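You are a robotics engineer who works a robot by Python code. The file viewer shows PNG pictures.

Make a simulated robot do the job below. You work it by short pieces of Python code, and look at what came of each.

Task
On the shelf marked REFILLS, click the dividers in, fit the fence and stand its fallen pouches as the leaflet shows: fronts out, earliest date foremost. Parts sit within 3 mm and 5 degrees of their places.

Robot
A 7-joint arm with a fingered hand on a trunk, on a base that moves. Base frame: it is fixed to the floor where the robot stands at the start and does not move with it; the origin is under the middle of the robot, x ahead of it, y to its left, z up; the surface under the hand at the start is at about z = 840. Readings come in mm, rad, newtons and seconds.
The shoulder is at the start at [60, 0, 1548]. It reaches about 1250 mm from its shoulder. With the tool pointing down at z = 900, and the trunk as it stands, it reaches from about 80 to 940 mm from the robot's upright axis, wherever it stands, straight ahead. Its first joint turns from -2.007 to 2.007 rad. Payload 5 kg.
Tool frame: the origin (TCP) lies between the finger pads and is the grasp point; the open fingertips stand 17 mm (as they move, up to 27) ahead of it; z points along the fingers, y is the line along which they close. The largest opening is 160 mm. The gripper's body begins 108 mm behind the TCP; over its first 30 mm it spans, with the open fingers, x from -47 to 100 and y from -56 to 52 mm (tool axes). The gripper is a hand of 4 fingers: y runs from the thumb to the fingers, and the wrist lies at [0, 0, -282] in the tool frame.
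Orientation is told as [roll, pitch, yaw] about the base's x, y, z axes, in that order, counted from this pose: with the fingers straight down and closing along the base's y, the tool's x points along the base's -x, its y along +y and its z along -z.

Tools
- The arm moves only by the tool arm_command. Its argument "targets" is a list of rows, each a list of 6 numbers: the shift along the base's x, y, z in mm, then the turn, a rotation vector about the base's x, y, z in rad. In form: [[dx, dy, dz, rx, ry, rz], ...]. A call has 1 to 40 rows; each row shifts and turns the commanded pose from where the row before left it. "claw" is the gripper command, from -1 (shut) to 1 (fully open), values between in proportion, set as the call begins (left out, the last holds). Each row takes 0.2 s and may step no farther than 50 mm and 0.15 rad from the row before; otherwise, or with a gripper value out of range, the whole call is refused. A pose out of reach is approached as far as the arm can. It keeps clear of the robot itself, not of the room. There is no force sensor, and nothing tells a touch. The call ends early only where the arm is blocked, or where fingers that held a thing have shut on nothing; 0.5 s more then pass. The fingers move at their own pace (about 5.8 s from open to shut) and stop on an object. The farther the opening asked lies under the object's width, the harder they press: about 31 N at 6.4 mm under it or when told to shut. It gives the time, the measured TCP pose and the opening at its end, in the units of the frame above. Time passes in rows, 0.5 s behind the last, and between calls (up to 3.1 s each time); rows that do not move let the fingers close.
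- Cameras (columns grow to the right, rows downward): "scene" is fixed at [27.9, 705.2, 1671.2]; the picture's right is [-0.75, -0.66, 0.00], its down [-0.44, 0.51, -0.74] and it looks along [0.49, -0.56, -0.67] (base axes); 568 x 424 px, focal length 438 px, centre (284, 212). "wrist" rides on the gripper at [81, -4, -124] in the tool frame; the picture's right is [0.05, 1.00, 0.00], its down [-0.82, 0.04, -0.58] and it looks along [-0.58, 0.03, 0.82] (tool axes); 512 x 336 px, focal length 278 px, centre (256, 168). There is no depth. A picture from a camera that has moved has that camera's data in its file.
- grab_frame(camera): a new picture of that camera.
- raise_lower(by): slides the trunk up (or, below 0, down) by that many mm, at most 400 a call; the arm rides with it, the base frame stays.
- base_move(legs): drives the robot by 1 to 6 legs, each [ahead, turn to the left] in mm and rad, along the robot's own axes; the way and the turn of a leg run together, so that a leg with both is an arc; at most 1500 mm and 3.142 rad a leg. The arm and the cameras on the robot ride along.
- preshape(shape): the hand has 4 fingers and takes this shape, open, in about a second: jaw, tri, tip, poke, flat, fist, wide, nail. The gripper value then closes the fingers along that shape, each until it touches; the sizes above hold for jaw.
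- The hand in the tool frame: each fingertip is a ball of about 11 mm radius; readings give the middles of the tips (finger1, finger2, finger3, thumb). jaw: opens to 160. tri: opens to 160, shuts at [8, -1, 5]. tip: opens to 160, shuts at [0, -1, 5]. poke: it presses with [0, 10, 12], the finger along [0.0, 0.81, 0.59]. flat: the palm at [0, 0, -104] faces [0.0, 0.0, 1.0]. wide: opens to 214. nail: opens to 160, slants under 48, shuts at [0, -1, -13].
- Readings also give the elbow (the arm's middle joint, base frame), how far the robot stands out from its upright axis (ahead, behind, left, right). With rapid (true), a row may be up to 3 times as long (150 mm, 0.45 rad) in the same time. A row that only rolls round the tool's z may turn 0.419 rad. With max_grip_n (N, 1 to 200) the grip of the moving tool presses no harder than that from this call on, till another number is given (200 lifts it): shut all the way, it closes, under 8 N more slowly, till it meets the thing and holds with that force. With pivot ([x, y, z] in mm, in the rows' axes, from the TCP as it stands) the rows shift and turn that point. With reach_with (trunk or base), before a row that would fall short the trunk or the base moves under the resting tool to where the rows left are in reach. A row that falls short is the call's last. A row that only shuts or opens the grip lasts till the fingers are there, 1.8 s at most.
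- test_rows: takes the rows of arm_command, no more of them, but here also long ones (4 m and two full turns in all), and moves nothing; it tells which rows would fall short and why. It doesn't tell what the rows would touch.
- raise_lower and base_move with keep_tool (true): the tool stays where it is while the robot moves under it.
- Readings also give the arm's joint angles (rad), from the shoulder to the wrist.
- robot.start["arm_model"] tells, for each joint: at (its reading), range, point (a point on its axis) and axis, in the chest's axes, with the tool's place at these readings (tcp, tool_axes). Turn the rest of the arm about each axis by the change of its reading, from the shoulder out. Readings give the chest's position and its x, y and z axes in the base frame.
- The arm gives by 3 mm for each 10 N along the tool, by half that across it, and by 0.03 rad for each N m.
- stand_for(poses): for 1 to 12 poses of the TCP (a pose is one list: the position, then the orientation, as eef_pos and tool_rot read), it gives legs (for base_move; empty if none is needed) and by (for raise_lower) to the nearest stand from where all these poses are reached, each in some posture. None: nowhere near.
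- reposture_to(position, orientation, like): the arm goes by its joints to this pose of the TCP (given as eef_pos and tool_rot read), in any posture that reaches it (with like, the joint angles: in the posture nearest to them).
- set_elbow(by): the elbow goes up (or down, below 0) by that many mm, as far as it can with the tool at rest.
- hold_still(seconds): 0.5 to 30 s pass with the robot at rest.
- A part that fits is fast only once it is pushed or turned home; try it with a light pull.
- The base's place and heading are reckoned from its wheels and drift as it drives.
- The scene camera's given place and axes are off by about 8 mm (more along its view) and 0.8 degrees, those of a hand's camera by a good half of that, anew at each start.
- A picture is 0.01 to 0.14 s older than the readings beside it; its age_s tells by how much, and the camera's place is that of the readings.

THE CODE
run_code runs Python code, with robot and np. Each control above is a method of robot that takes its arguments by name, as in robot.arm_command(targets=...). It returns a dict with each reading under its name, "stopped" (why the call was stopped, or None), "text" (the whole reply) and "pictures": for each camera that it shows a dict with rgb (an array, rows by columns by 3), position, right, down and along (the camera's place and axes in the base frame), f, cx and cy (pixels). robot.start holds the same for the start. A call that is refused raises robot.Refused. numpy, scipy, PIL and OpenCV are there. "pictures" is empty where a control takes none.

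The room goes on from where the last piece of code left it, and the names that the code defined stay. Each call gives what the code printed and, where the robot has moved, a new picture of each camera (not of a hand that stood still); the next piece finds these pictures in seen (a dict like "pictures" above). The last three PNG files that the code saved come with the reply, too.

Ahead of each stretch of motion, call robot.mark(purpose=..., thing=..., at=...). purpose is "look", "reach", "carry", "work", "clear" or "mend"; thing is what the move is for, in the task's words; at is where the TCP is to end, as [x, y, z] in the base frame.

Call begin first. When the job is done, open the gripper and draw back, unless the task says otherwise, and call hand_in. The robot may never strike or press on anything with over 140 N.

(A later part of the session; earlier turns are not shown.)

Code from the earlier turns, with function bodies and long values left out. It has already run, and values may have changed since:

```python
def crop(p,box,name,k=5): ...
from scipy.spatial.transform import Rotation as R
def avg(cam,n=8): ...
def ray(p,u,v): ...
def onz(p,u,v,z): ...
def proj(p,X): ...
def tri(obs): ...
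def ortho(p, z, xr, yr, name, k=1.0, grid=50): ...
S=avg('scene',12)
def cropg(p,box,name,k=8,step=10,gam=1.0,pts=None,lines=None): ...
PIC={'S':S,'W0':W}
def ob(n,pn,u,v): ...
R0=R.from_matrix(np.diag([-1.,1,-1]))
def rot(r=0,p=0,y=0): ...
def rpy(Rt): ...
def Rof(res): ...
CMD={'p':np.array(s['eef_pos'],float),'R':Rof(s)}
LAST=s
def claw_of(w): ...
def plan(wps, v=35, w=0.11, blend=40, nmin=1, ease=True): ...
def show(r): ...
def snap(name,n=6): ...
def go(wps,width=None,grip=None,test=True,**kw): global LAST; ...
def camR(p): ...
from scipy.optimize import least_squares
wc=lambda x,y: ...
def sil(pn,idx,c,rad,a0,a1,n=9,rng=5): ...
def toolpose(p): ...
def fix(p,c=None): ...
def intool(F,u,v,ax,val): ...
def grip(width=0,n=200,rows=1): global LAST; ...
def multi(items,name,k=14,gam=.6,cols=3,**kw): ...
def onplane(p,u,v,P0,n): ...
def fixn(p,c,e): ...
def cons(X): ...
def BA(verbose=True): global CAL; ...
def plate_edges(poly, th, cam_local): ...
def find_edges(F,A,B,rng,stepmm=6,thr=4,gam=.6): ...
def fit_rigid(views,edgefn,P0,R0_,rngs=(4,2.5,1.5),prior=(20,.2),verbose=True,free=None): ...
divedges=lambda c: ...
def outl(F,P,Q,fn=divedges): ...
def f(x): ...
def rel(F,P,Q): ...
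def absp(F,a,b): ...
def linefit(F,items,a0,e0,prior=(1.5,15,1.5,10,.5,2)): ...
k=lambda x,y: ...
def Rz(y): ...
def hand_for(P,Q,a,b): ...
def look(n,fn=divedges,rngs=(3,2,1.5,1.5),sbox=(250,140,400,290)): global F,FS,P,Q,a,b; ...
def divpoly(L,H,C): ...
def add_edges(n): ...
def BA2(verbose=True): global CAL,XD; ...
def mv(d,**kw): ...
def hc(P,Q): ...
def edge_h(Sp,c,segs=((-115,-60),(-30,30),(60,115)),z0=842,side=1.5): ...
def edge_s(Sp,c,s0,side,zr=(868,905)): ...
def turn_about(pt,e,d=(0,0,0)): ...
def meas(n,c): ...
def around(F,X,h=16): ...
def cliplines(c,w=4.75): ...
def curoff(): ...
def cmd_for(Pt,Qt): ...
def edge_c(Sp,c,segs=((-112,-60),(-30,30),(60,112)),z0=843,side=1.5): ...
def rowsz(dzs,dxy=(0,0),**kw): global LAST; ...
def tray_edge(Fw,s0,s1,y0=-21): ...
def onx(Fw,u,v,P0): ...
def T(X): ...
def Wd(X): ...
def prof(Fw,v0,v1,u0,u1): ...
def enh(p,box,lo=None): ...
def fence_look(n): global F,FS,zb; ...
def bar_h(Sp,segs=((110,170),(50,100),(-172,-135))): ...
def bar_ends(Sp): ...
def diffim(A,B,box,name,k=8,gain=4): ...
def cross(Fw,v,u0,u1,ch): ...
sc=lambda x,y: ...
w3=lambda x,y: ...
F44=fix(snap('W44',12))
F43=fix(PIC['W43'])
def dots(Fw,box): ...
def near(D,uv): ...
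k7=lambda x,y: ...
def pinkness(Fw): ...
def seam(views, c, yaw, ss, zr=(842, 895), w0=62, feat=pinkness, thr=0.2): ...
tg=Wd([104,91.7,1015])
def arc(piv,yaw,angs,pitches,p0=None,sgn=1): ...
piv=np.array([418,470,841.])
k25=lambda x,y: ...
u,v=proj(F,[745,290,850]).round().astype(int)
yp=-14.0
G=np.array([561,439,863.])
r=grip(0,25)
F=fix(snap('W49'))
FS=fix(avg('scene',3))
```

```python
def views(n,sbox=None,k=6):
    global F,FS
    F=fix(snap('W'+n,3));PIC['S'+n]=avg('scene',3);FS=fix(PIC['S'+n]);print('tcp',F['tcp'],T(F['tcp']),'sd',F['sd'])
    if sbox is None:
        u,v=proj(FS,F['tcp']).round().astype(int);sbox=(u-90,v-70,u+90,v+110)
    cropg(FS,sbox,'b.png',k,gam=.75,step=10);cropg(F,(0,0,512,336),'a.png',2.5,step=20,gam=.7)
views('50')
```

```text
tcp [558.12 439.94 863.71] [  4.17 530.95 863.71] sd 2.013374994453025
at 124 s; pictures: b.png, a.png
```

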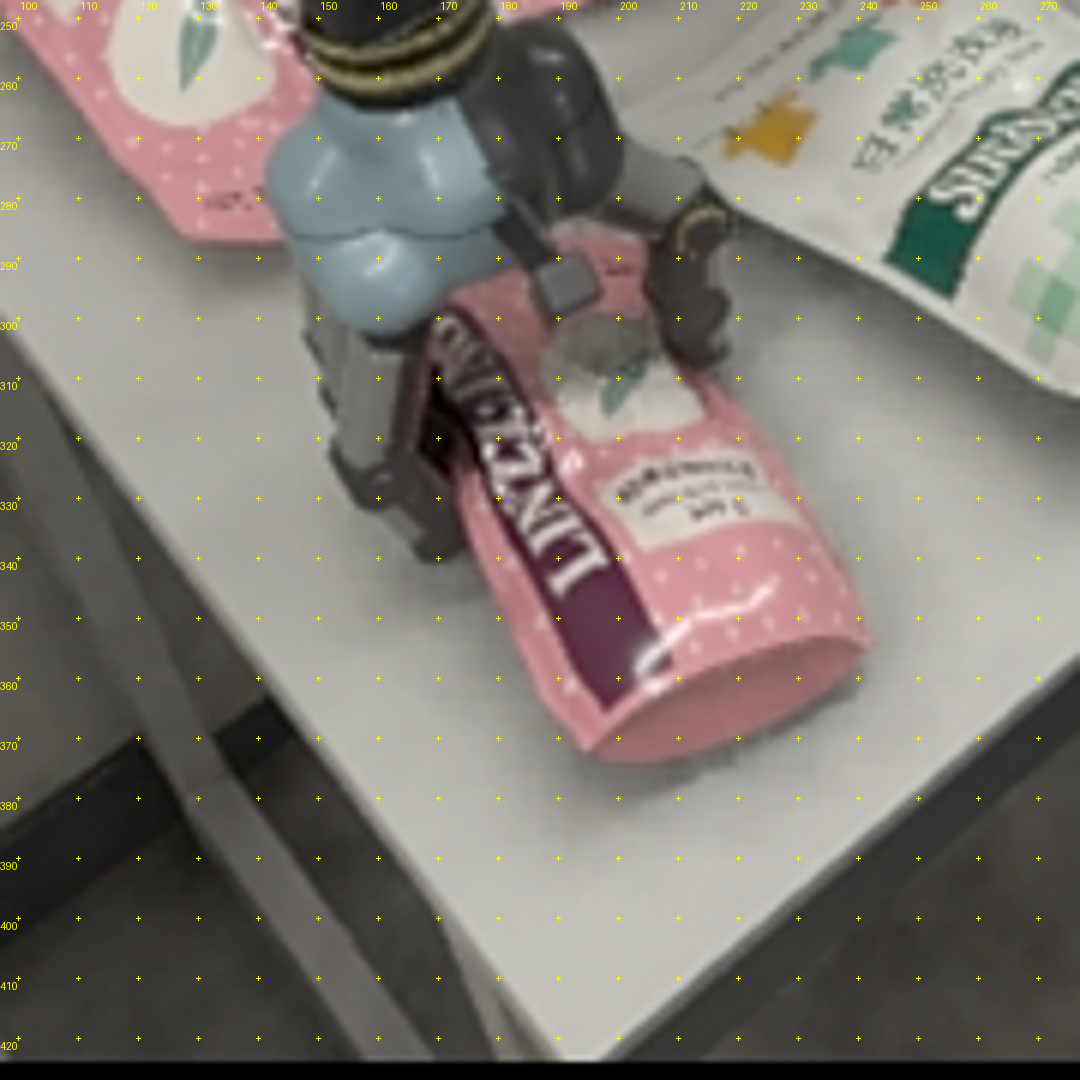

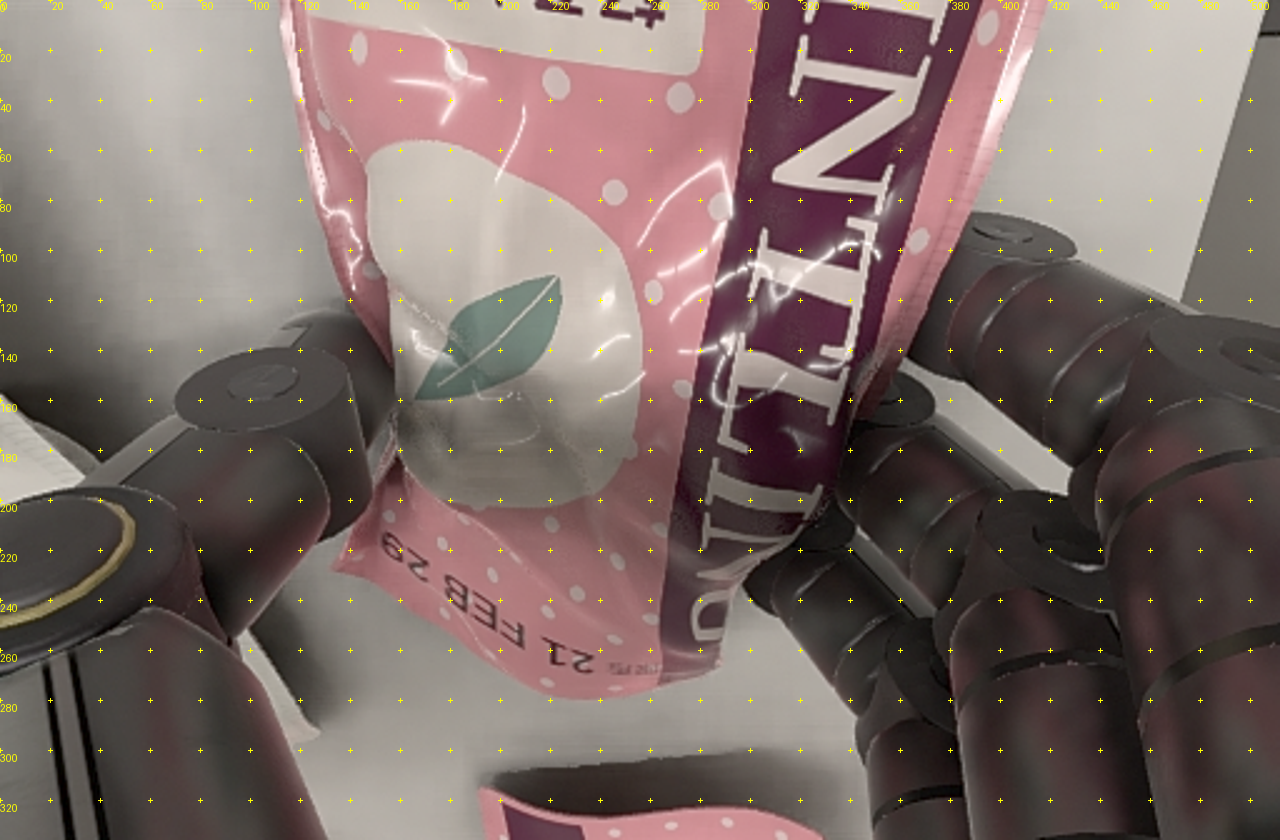

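```python
robot.mark(purpose='carry',thing='pink pouch 21 FEB 29',at=[float(round(x)) for x in Wd([104,91.7,990])])
def arc2(piv,yaw,angs,hangs):
    Ry=lambda a_:Rz(yaw)*R.from_euler('y',-a_,degrees=True)*Rz(-yaw)
    return [(np.array(piv)+Ry(a_).apply(CMD['p']-piv),Ry(h)*CMD['R']) for a_,h in zip(angs,hangs)]
piv=np.array([422,472,841.])
r=go(arc2(piv,-19,(12,24,35),(10,20,30)),v=12)
print(r['fingertips']);views('51')
```

```text
t 126.1 pos [524.7, 451.4, 939.2] rpy [ -2.64 -22.98 -13.92] w 20.4 stop None
   cmd [523.67 451.85 942.21] [ -2.71 -22.88 -13.61] q [-0.475, 1.428, 0.567, 1.688, -1.834, 0.897, 0.981] elbow [494.1, 250.0, 1587.6] chest [0.2, 1.3, 1551.6]
[[29.8, 9.6, 4.6], [-0.5, 0.6, 4.8], [-31.0, -5.8, 3.4], [-0.1, -34.6, 3.6]]
tcp [523.26 452.19 938.99] [-31.82 539.28 938.99] sd 2.6780626110361525
at 126 s; pictures: scene, wrist, b.png, a.png
```

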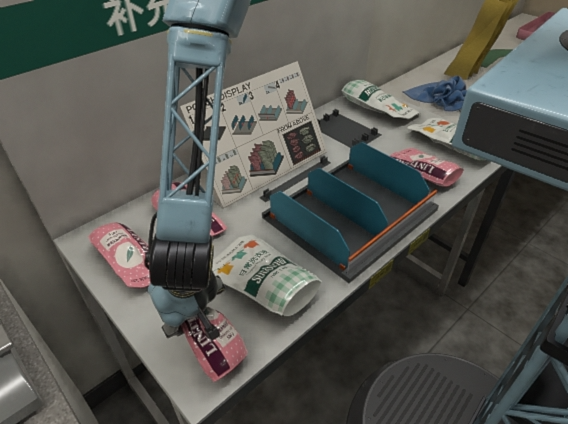

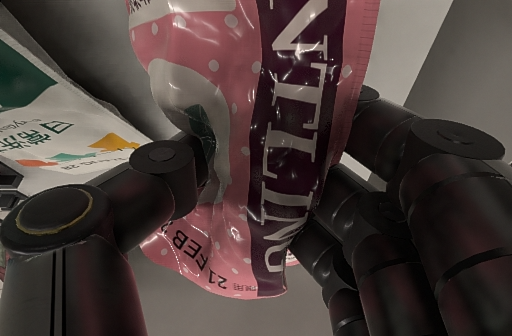

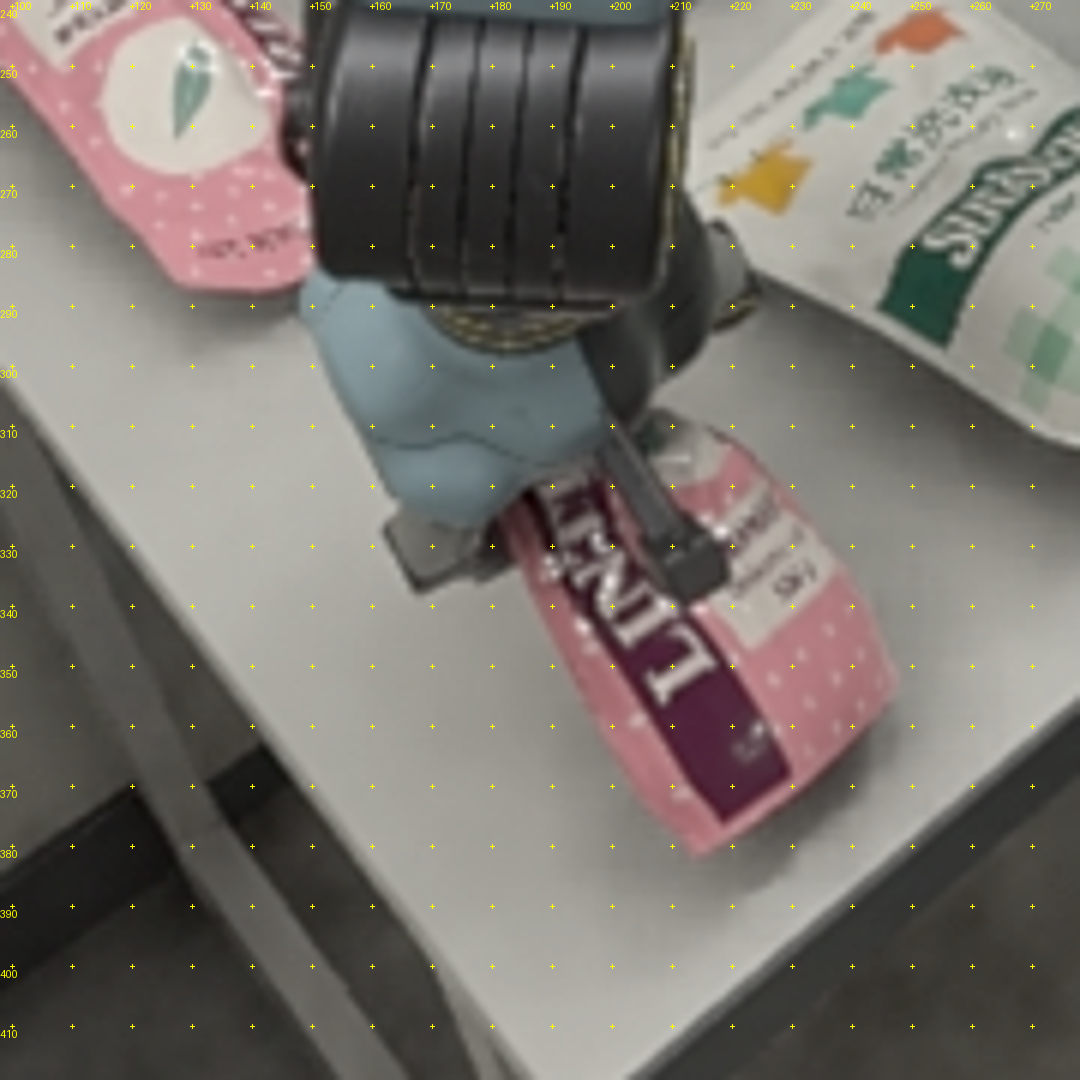

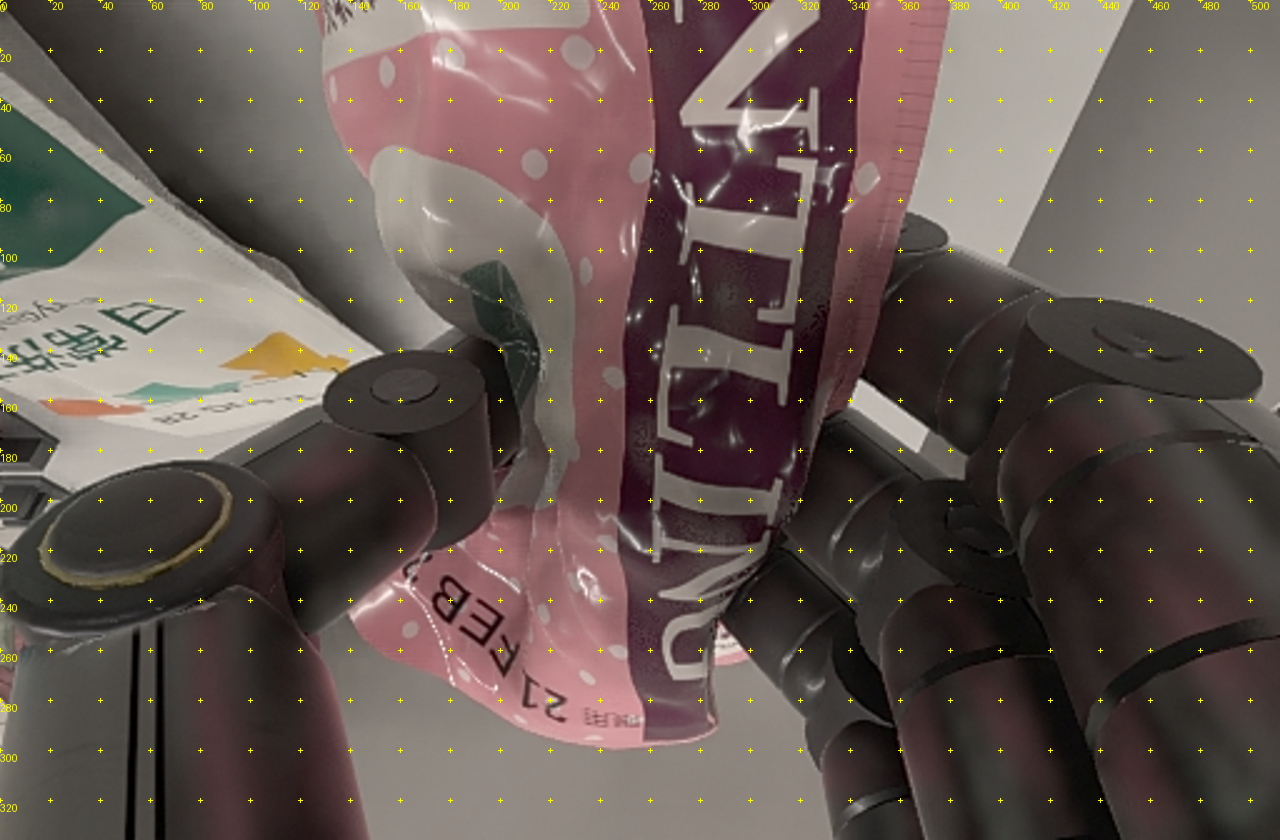

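```python
# pouch frame: x to the back, y to the left (seen from the front), z up; origin middle of the foot
PINK={'BL':(0,51,0),'BR':(0,-51,0),'TL':(0,63,218),'CL':(0,-63,200),'PR':(-4,27,214),'PL':(0,53,214),'PBL':(-11,45,9),'PBR':(-25,27,9),'LEAF':(-12,-26,142)}
def pfit(model,obs,P0,Q0,extra=None):
    def f(x):
        Qn=R.from_rotvec(x[3:])*Q0
        res=[(proj(Fv,x[:3]+Qn.apply(model[n]))-uv)*np.linalg.norm(x[:3]+Qn.apply(model[n])-Fv['position'])/Fv['f']/sd for Fv,n,uv,sd in obs]
        if extra: res.append(extra(x[:3],Qn))
        return np.concatenate(res)
    o=least_squares(f,np.r_[P0,0,0,0]);Pn,Qn=o.x[:3],R.from_rotvec(o.x[3:])*Q0
    print('pouch',Pn,'T',T(Pn),'up',Qn.apply([0,0,1]),'left',Qn.apply([0,1,0]),'ZYZ',Qn.as_euler('ZYZ',degrees=True),'res',o.fun.round(1));return Pn,Qn
P0_,Q0_=pfit(PINK,[(fix(S),'BL',sc(706,1258),2),(fix(S),'BR',sc(962,1075),2),(fix(S),'PBL',sc(715,1213),3),(fix(S),'PBR',sc(762,1158),3),(F44,'TL',w3(945,545),4),(F44,'CL',w3(592,490),4),(F43,'TL',k7(858,768),4),(F43,'CL',k7(96,595),4),(F44,'PR',w3(843,543),4),(F44,'LEAF',w3(706,357),4),(F43,'LEAF',k7(506,187),4)],[421,471,868],R.from_euler('ZY',[-11,92],degrees=True))
b6=lambda x,y:(97+x/6,239+y/6)
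u,v=proj(FS,F['tcp']).round().astype(int);print(u-90,v-70)
obs=[(FS,'BL',b6(700,858),2),(FS,'BR',b6(900,682),2),(FS,'PBL',b6(725,825),3),(FS,'PBR',b6(792,772),3),(F,'TL',k25(718,728),6),(F,'CL',k25(347,617),6),(F,'PR',k25(644,740),6)]
Pp,Qp=pfit(PINK,obs,[405,470,880],R.from_euler('ZYZ',[-19,55,45],degrees=True),extra=lambda P_,Q_:[Q_.inv().apply(F['tcp']+F['R'].apply([0,-17,4])-P_)[0]/4])
print('tips in pouch',Qp.inv().apply(F['tcp']+F['R'].apply(F['tips'])-Pp));print('tool axes in pouch',(Qp.inv()*F['R']).as_matrix().T)
cropg(FS,(97,239,277,419),'b.png',6,gam=.75,step=0,pts=[Pp+Qp.apply(x) for x in PINK.values()])
```

```text
pouch [422.43 467.91 861.06] T [-133.78  543.79  861.06] up [ 0.98 -0.18 -0.01] left [ 0.18  0.98 -0.02] ZYZ [-10.14  90.72  -1.1 ] res [ 1.1  0.3  1.3  0.  -0.8 -0.2 -1.5 -0.2 -0.3  0.8  0.5 -0.5 -0.4  0.6  0.  -0.4  0.5  0.1  0.8  0.1  0.1  0.3]
98 239
pouch [417.2  447.51 830.06] T [-136.73  522.93  830.06] up [ 0.69 -0.15  0.71] left [-0.07  0.96  0.28] ZYZ [-12.62  45.02  23.16] res [ 0.5 -0.7 -0.  -0.3 -0.2 -0.9 -0.7  1.2  3.1  1.8 -1.1 -3.2 -0.6 -1.   0.6]
tips in pouch [[  4.74  38.92 120.12]
 [ 11.08  25.78 148.15]
 [ 17.33  15.59 176.97]
 [ -5.78  -5.15 148.33]]
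tool axes in pouch [[-0.34  0.17 -0.93]
 [ 0.45  0.89 -0.  ]
 [ 0.83 -0.42 -0.38]]
at 126 s; pictures: b.png
```

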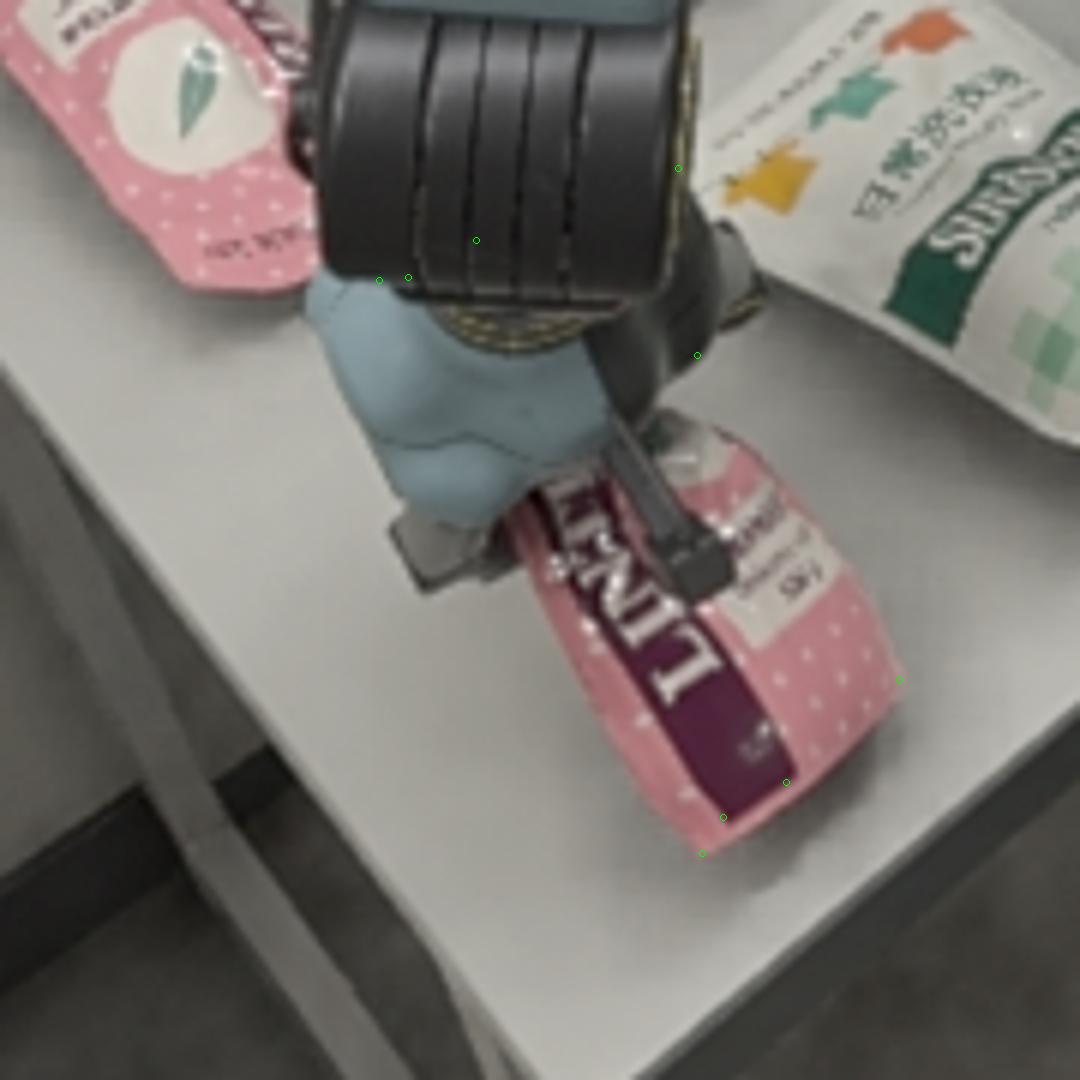

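```python
print(PINK)
from PIL import Image
FS=avg('scene',6); F=snap('cur',4)
Image.fromarray(np.clip(FS['rgb'],0,255).astype('uint8')).resize((568*2,424*2),Image.BICUBIC).save('s.png')
Image.fromarray(np.clip(F['rgb'],0,255).astype('uint8')).resize((512*2,336*2),Image.BICUBIC).save('w.png')
print(list(PIC.keys()))
```

```text
{'BL': (0, 51, 0), 'BR': (0, -51, 0), 'TL': (0, 63, 218), 'CL': (0, -63, 200), 'PR': (-4, 27, 214), 'PL': (0, 53, 214), 'PBL': (-11, 45, 9), 'PBR': (-25, 27, 9), 'LEAF': (-12, -26, 142)}
['S', 'W0', 'W1', 'W2', 'W3', 'W4', 'S4', 'W5', 'S5', 'W6', 'S6', 'W7', 'S7', 'W8', 'S8', 'W9', 'S9', 'W10', 'S10', 'W11', 'S11', 'W12', 'S12', 'W13', 'S13', 'W14', 'S14', 'W15', 'W16', 'W17', 'S17', 'W18', 'S18', 'W19', 'S19', 'W20', 'S20', 'W21', 'S21', 'W22', 'S22', 'W23', 'S23', 'W24', 'S24', 'W25', 'W26', 'S26', 'W27', 'S27', 'W28', 'S28', 'W29', 'S29', 'W30', 'S30', 'W31', 'S31', 'W32', 'S32', 'W33', 'W34', 'S34', 'W35', 'S35', 'W36', 'S36', 'W37', 'S37', 'W38', 'S38', 'W39', 'S39', 'W40', 'S40', 'S41', 'S42', 'W43', 'S43', 'W44', 'W45', 'W46', 'W47', 'W48', 'W49', 'W50', 'S50', 'W51', 'S51', 'cur']
at 126 s; pictures: s.png, w.png
```

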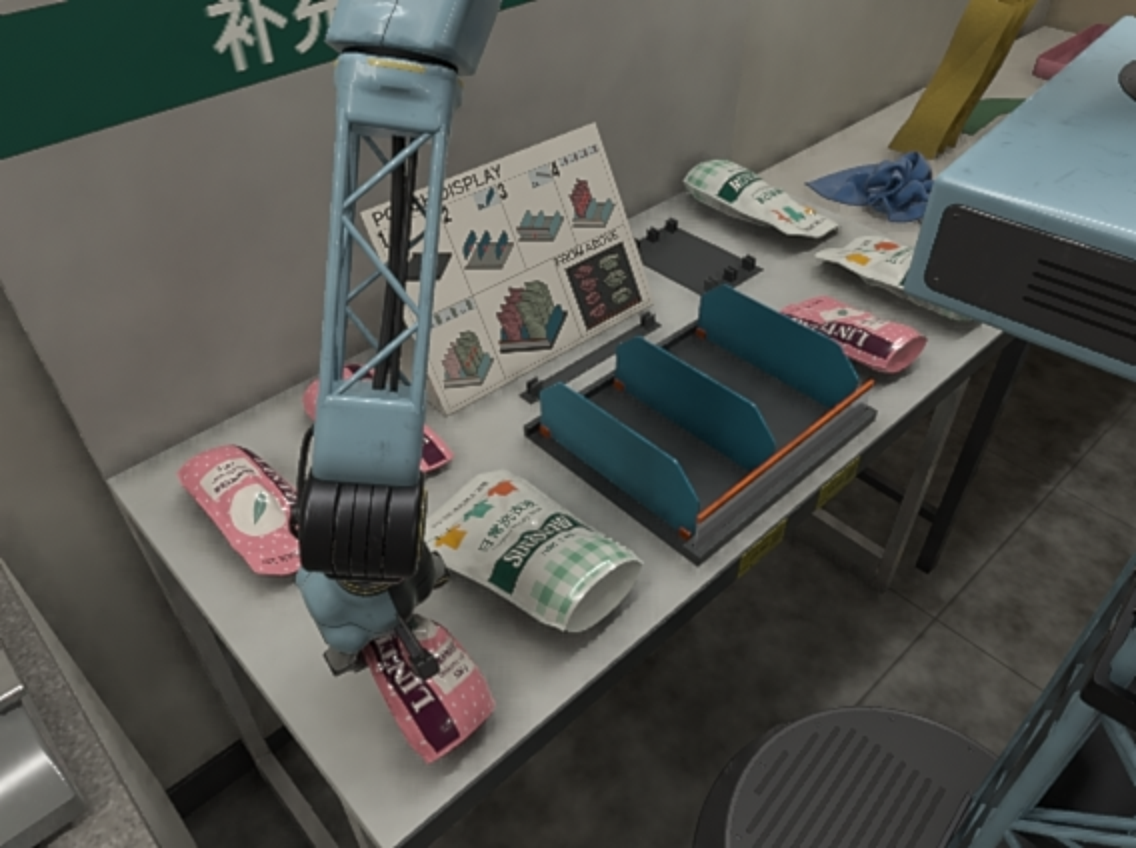

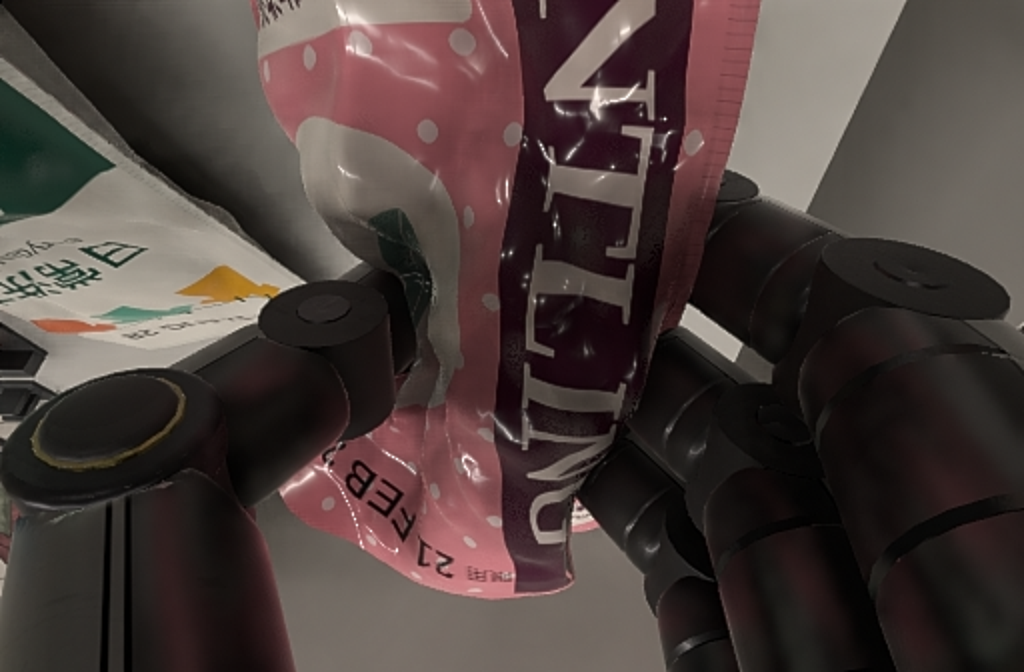

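```python
robot.mark(purpose="carry",thing="pink pouch 21 FEB 29",at=[float(x) for x in Wd([104,91.7,992])])
go([((500,452,990),rot(-2.7,-25,-13.6)),((495,440,1045),rot(-2.7,-28,-16))],v=20)
print(LAST['fingertips'])
views('52')
```

```text
t 128.0 pos [497.1, 440.8, 1046.2] rpy [ -2.75 -27.9  -16.16] w 19.0 stop None
   cmd [ 495.  440. 1045.] [ -2.7 -28.  -16. ] q [-0.487, 1.241, 0.618, 1.888, -1.775, 1.018, 1.094] elbow [474.7, 244.2, 1676.0] chest [0.1, -0.6, 1547.9]
[[29.8, 9.6, 4.6], [-0.5, 0.6, 4.8], [-30.9, -5.7, 2.4], [0.1, -33.9, 3.0]]
tcp [ 494.91  440.03 1044.72] [ -58.66  524.07 1044.72] sd 1.3660523848248622
at 128 s; pictures: scene, wrist, b.png, a.png
```

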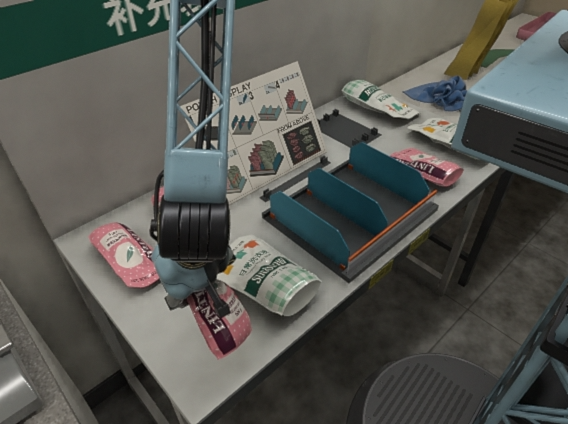

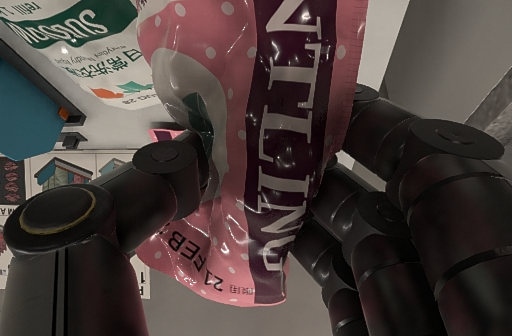

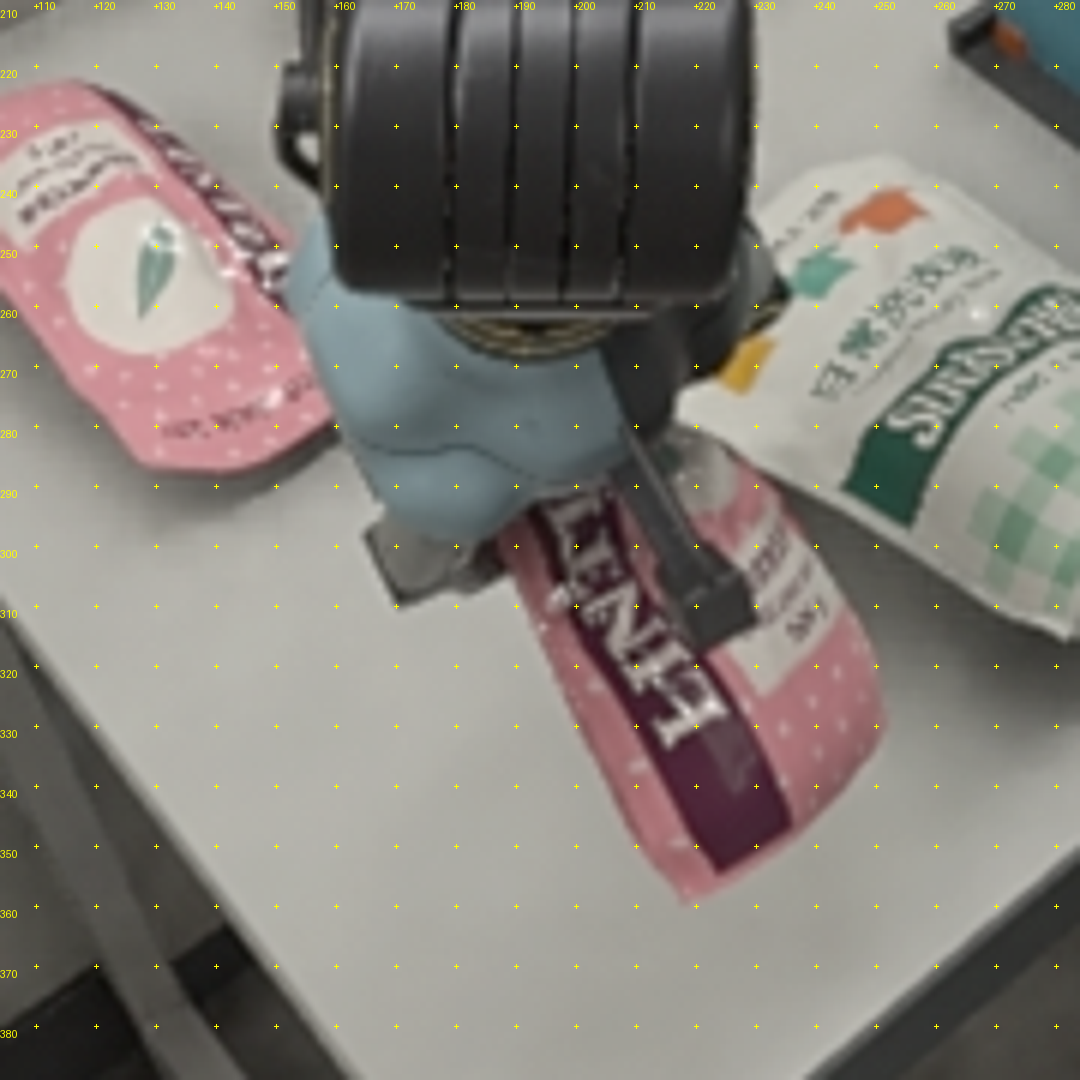

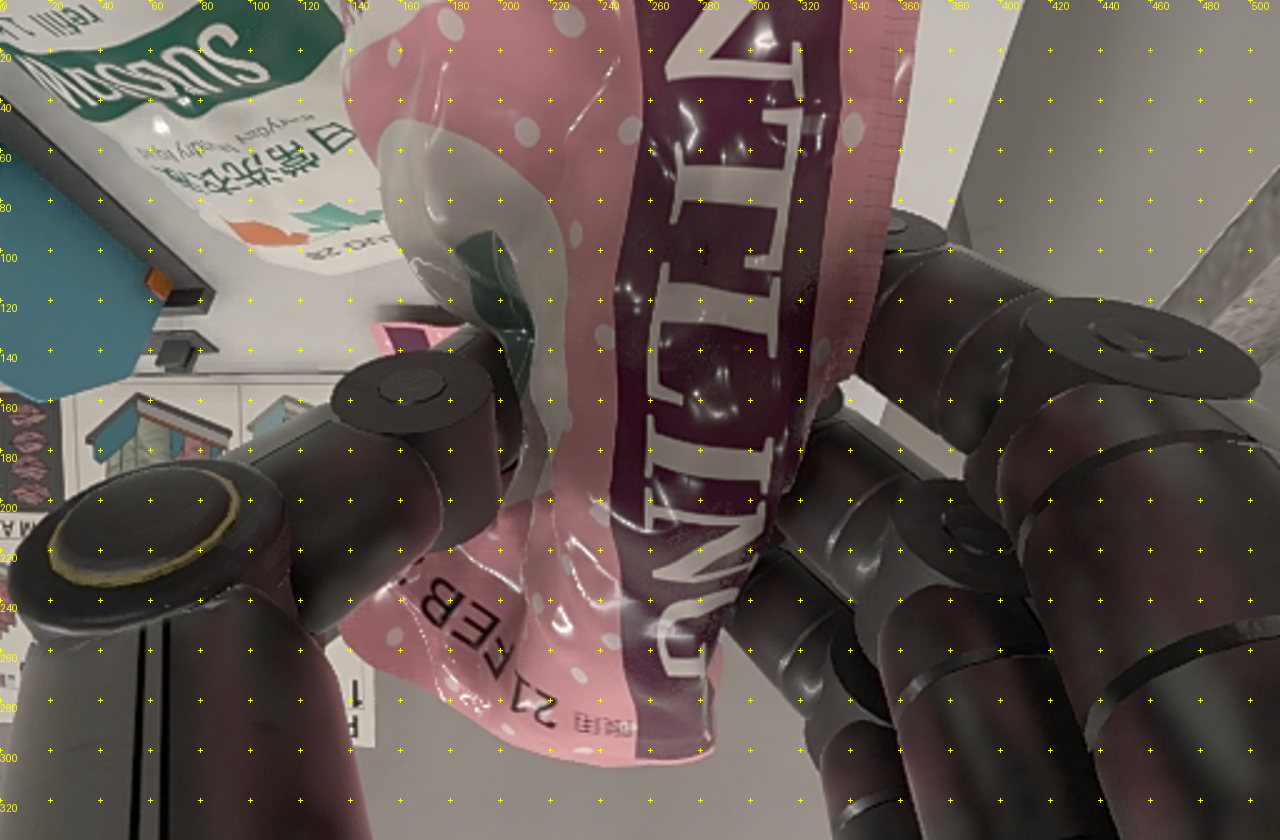

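```python
for n in ['W44','W45','W46','W47','W48','W49']:
    q=fix(PIC[n]);print(n,q['tcp'],q['position'],(q['R']*R0.inv()).as_euler('xyz',degrees=True),PIC[n].get('w'))
ims=[np.array(Image.fromarray(PIC[n]['rgb'])) for n in ['W44','W45','W46','W47','W48','W49']]
a=np.vstack([np.hstack(ims[0:2]),np.hstack(ims[2:4]),np.hstack(ims[4:6])]);a=(255*(a/255.)**.7).astype('uint8')
Image.fromarray(a).resize((1536,1512),Image.BICUBIC).save('c.png')
cropg(F,(120,0,380,200),'a.png',5,gam=.7,step=10)
cropg(FS,(180,275,260,365),'b.png',12,gam=.75,step=5)
```

```text
W44 [528.53 439.21 983.38] [ 452.53  438.28 1099.47] [-0.29 -0.07 -6.35] 159.7
W45 [587.86 438.56 868.19] [529.24 439.97 993.95] [ -0.09   8.26 -10.93] 140.6
W46 [588.05 439.04 868.66] [529.08 440.37 994.26] [ -0.06   8.1  -10.85] 97.4
W47 [551.81 445.18 949.52] [ 462.95  452.48 1055.84] [ -0.01  -6.85 -11.08] 101.2
W48 [560.25 439.35 864.  ] [499.06 444.48 988.44] [ -0.03   6.99 -14.03] 140.5
W49 [558.26 440.22 863.83] [497.25 445.47 988.34] [ -0.1    7.05 -14.05] 67.0
at 128 s; pictures: c.png, a.png, b.png
```

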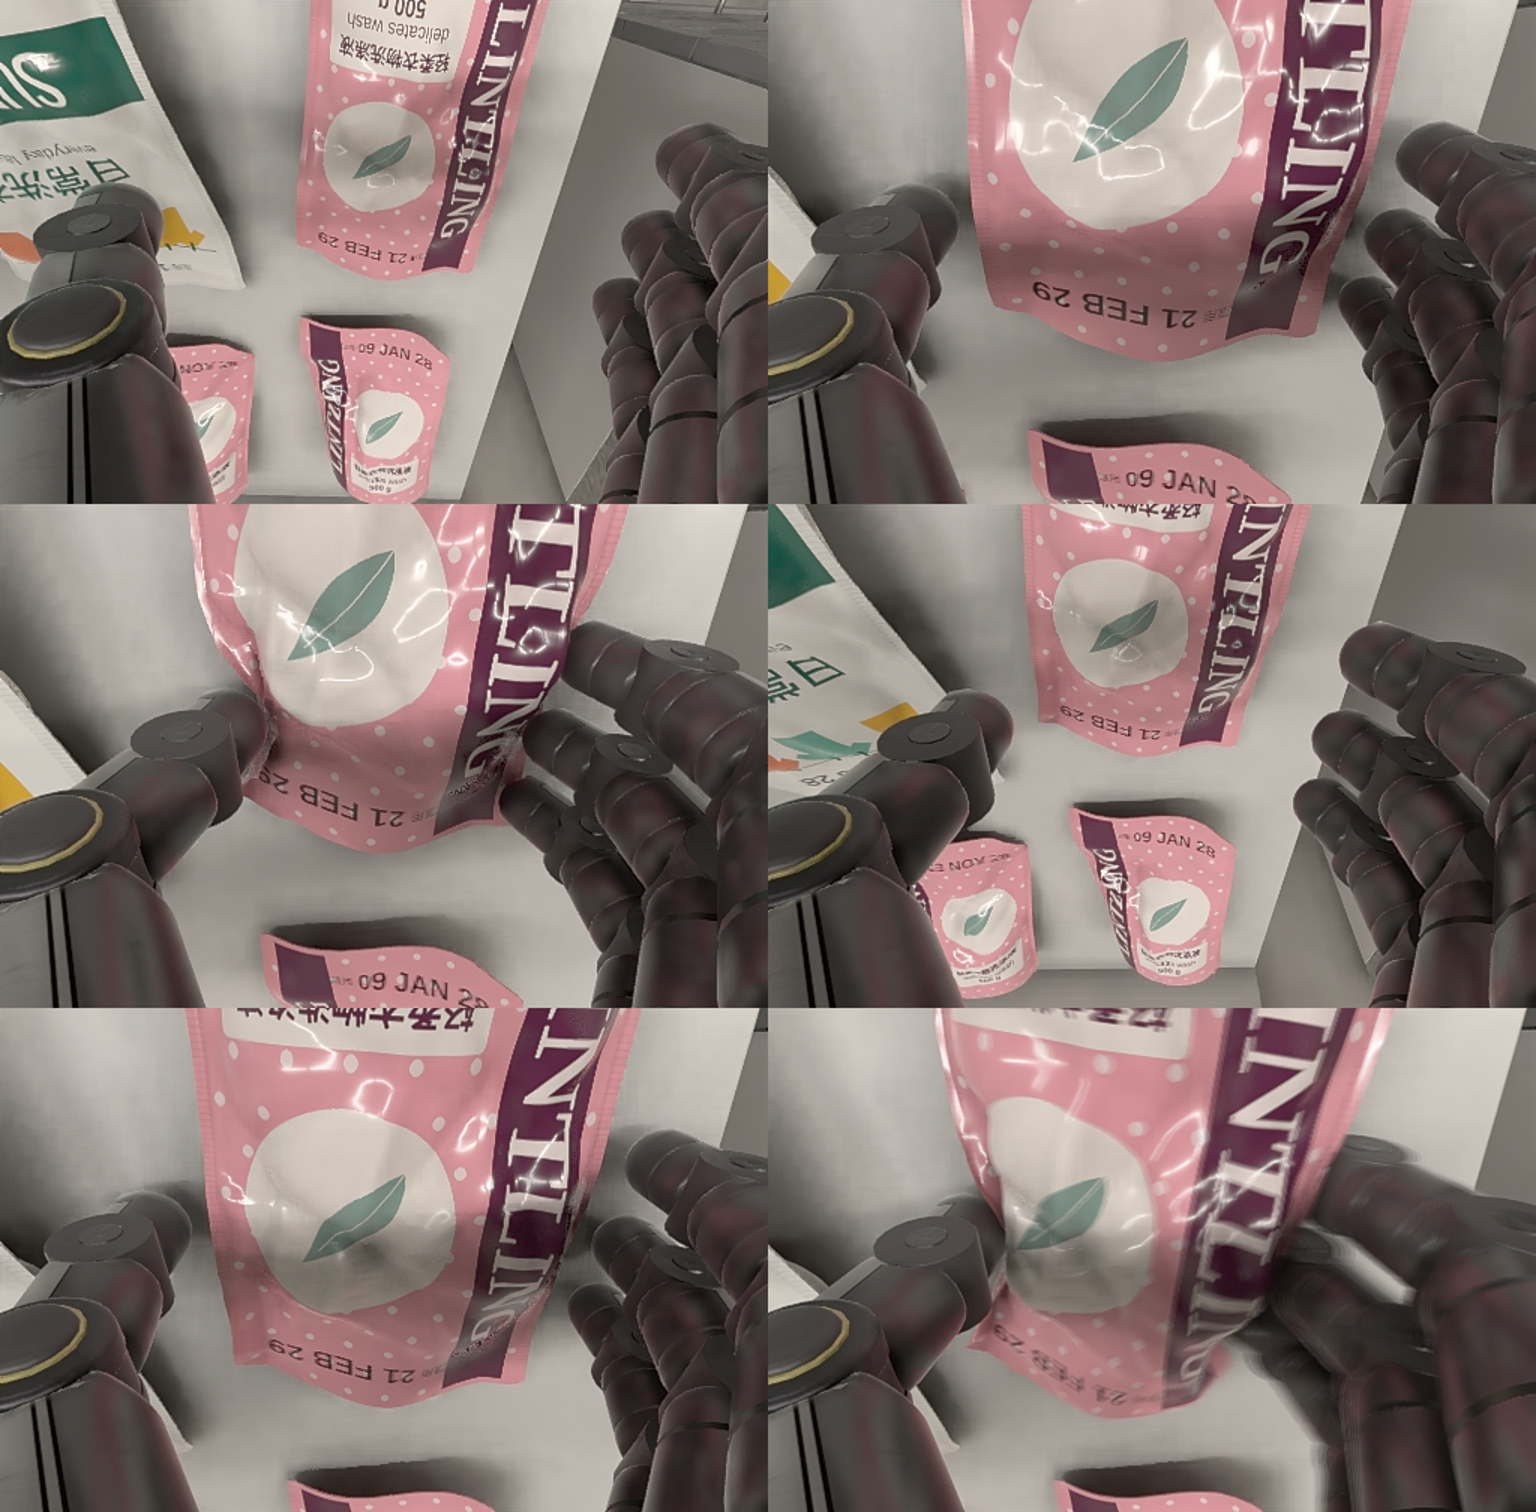

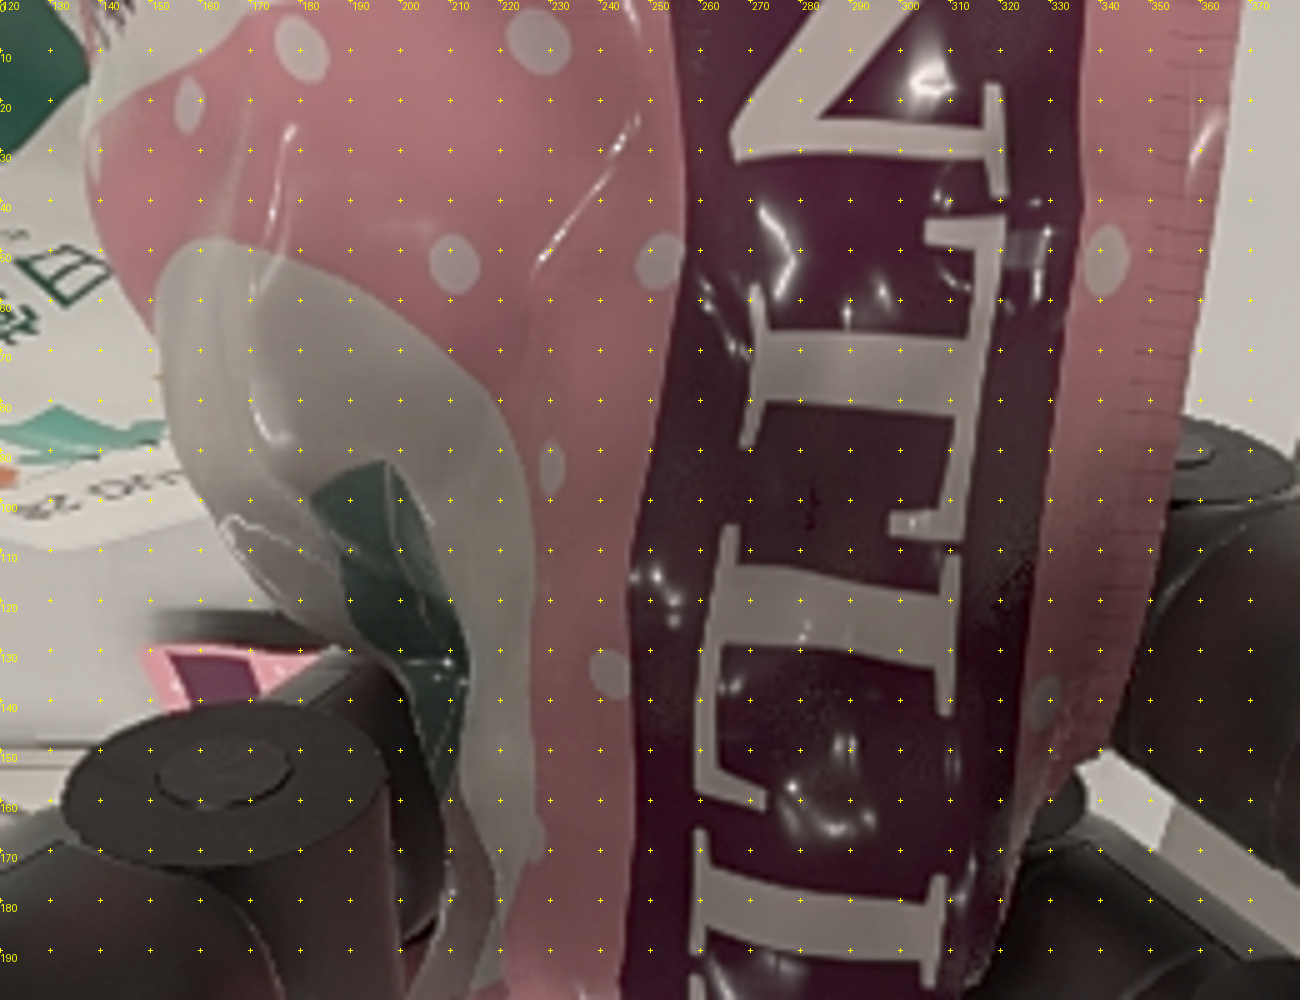

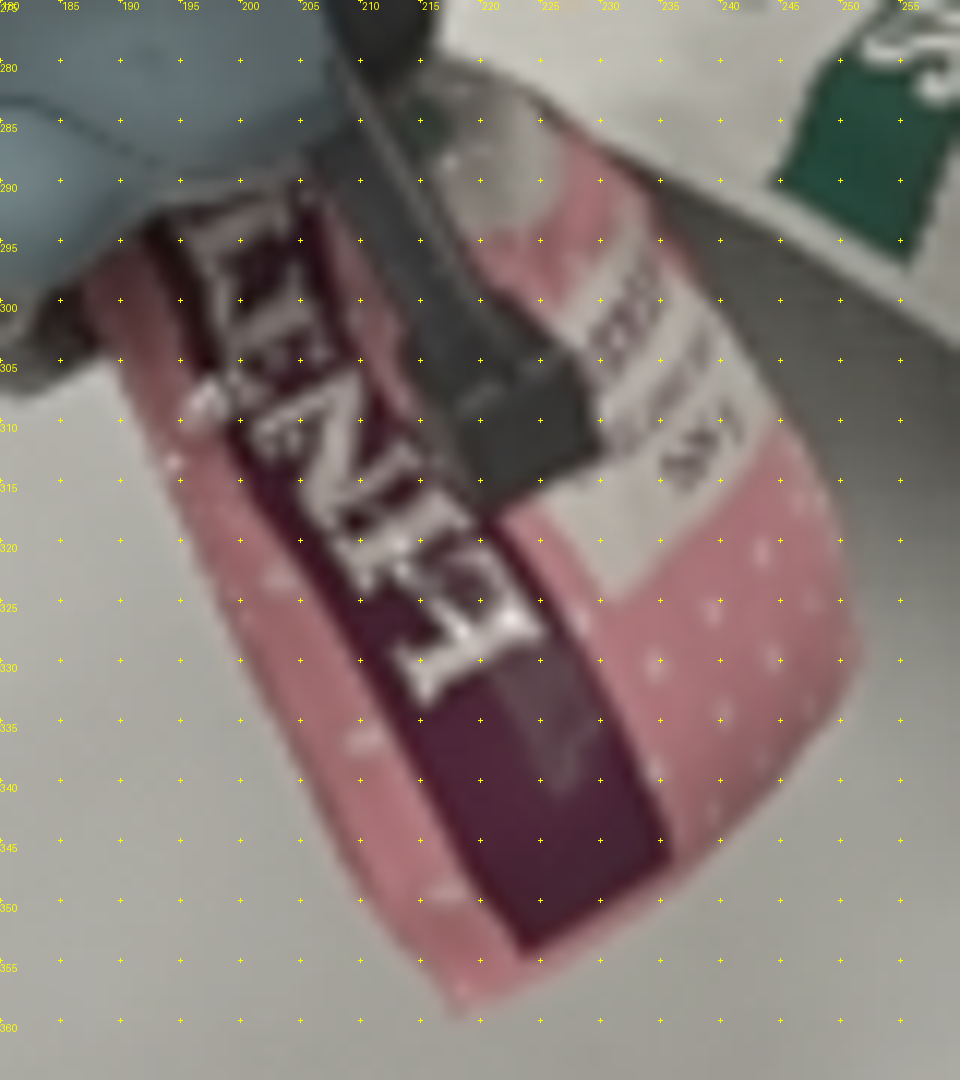

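```python
np.set_printoptions(precision=2,suppress=True)
def tool(X,Fv=None):
    Fv=F if Fv is None else Fv
    return Fv['R'].inv().apply(np.array(X)-Fv['tcp'])
for n,a,b in [('Nc',(267,30),(211.5,308.5)),('Ns',(319,29),(201.5,312)),('Tt',(315,75),(198.5,304)),('Tb',(271,73),(206,300.5)),('circ',(163,48),(224.5,294.5))]:
    X,e=tri([(F,*a),(FS,*b)]);print(n,X,tool(X),e)
print(tool(FS['position']),tool(F['position']))
F44=fix(PIC['W44']);S43=fix(PIC['S43'])
cropg(F44,(190,0,380,200),'a.png',6,gam=.7,step=10)
cropg(S43,(130,290,260,400),'b.png',9,gam=.75,step=5)
```

```text
Nc [ 438.05  452.75 1022.61] [61.72 -4.06 -7.62] [array([ 1.3, -7.7]), array([-0.4, -1.3])]
Ns [ 445.01  469.77 1020.93] [60.81 14.32 -6.15] [array([ 0.2, -1.5]), array([-0.1, -0.3])]
Tt [ 452.27  467.44 1035.7 ] [ 47.15  13.64 -15.58] [array([ 0.6, -1.1]), array([-0. , -0.3])]
Tb [ 449.51  452.36 1033.74] [ 46.68  -1.47 -12.36] [array([ 1.8, -2.5]), array([ 0.1, -0.6])]
circ [ 415.7   434.47 1059.22] [ 58.95 -29.82 -46.39] [array([3.1, 4.7]), array([0.6, 0.3])]
[ 165.02   94.88 -806.03] [  75.28   -9.92 -116.14]
at 128 s; pictures: a.png, b.png
```

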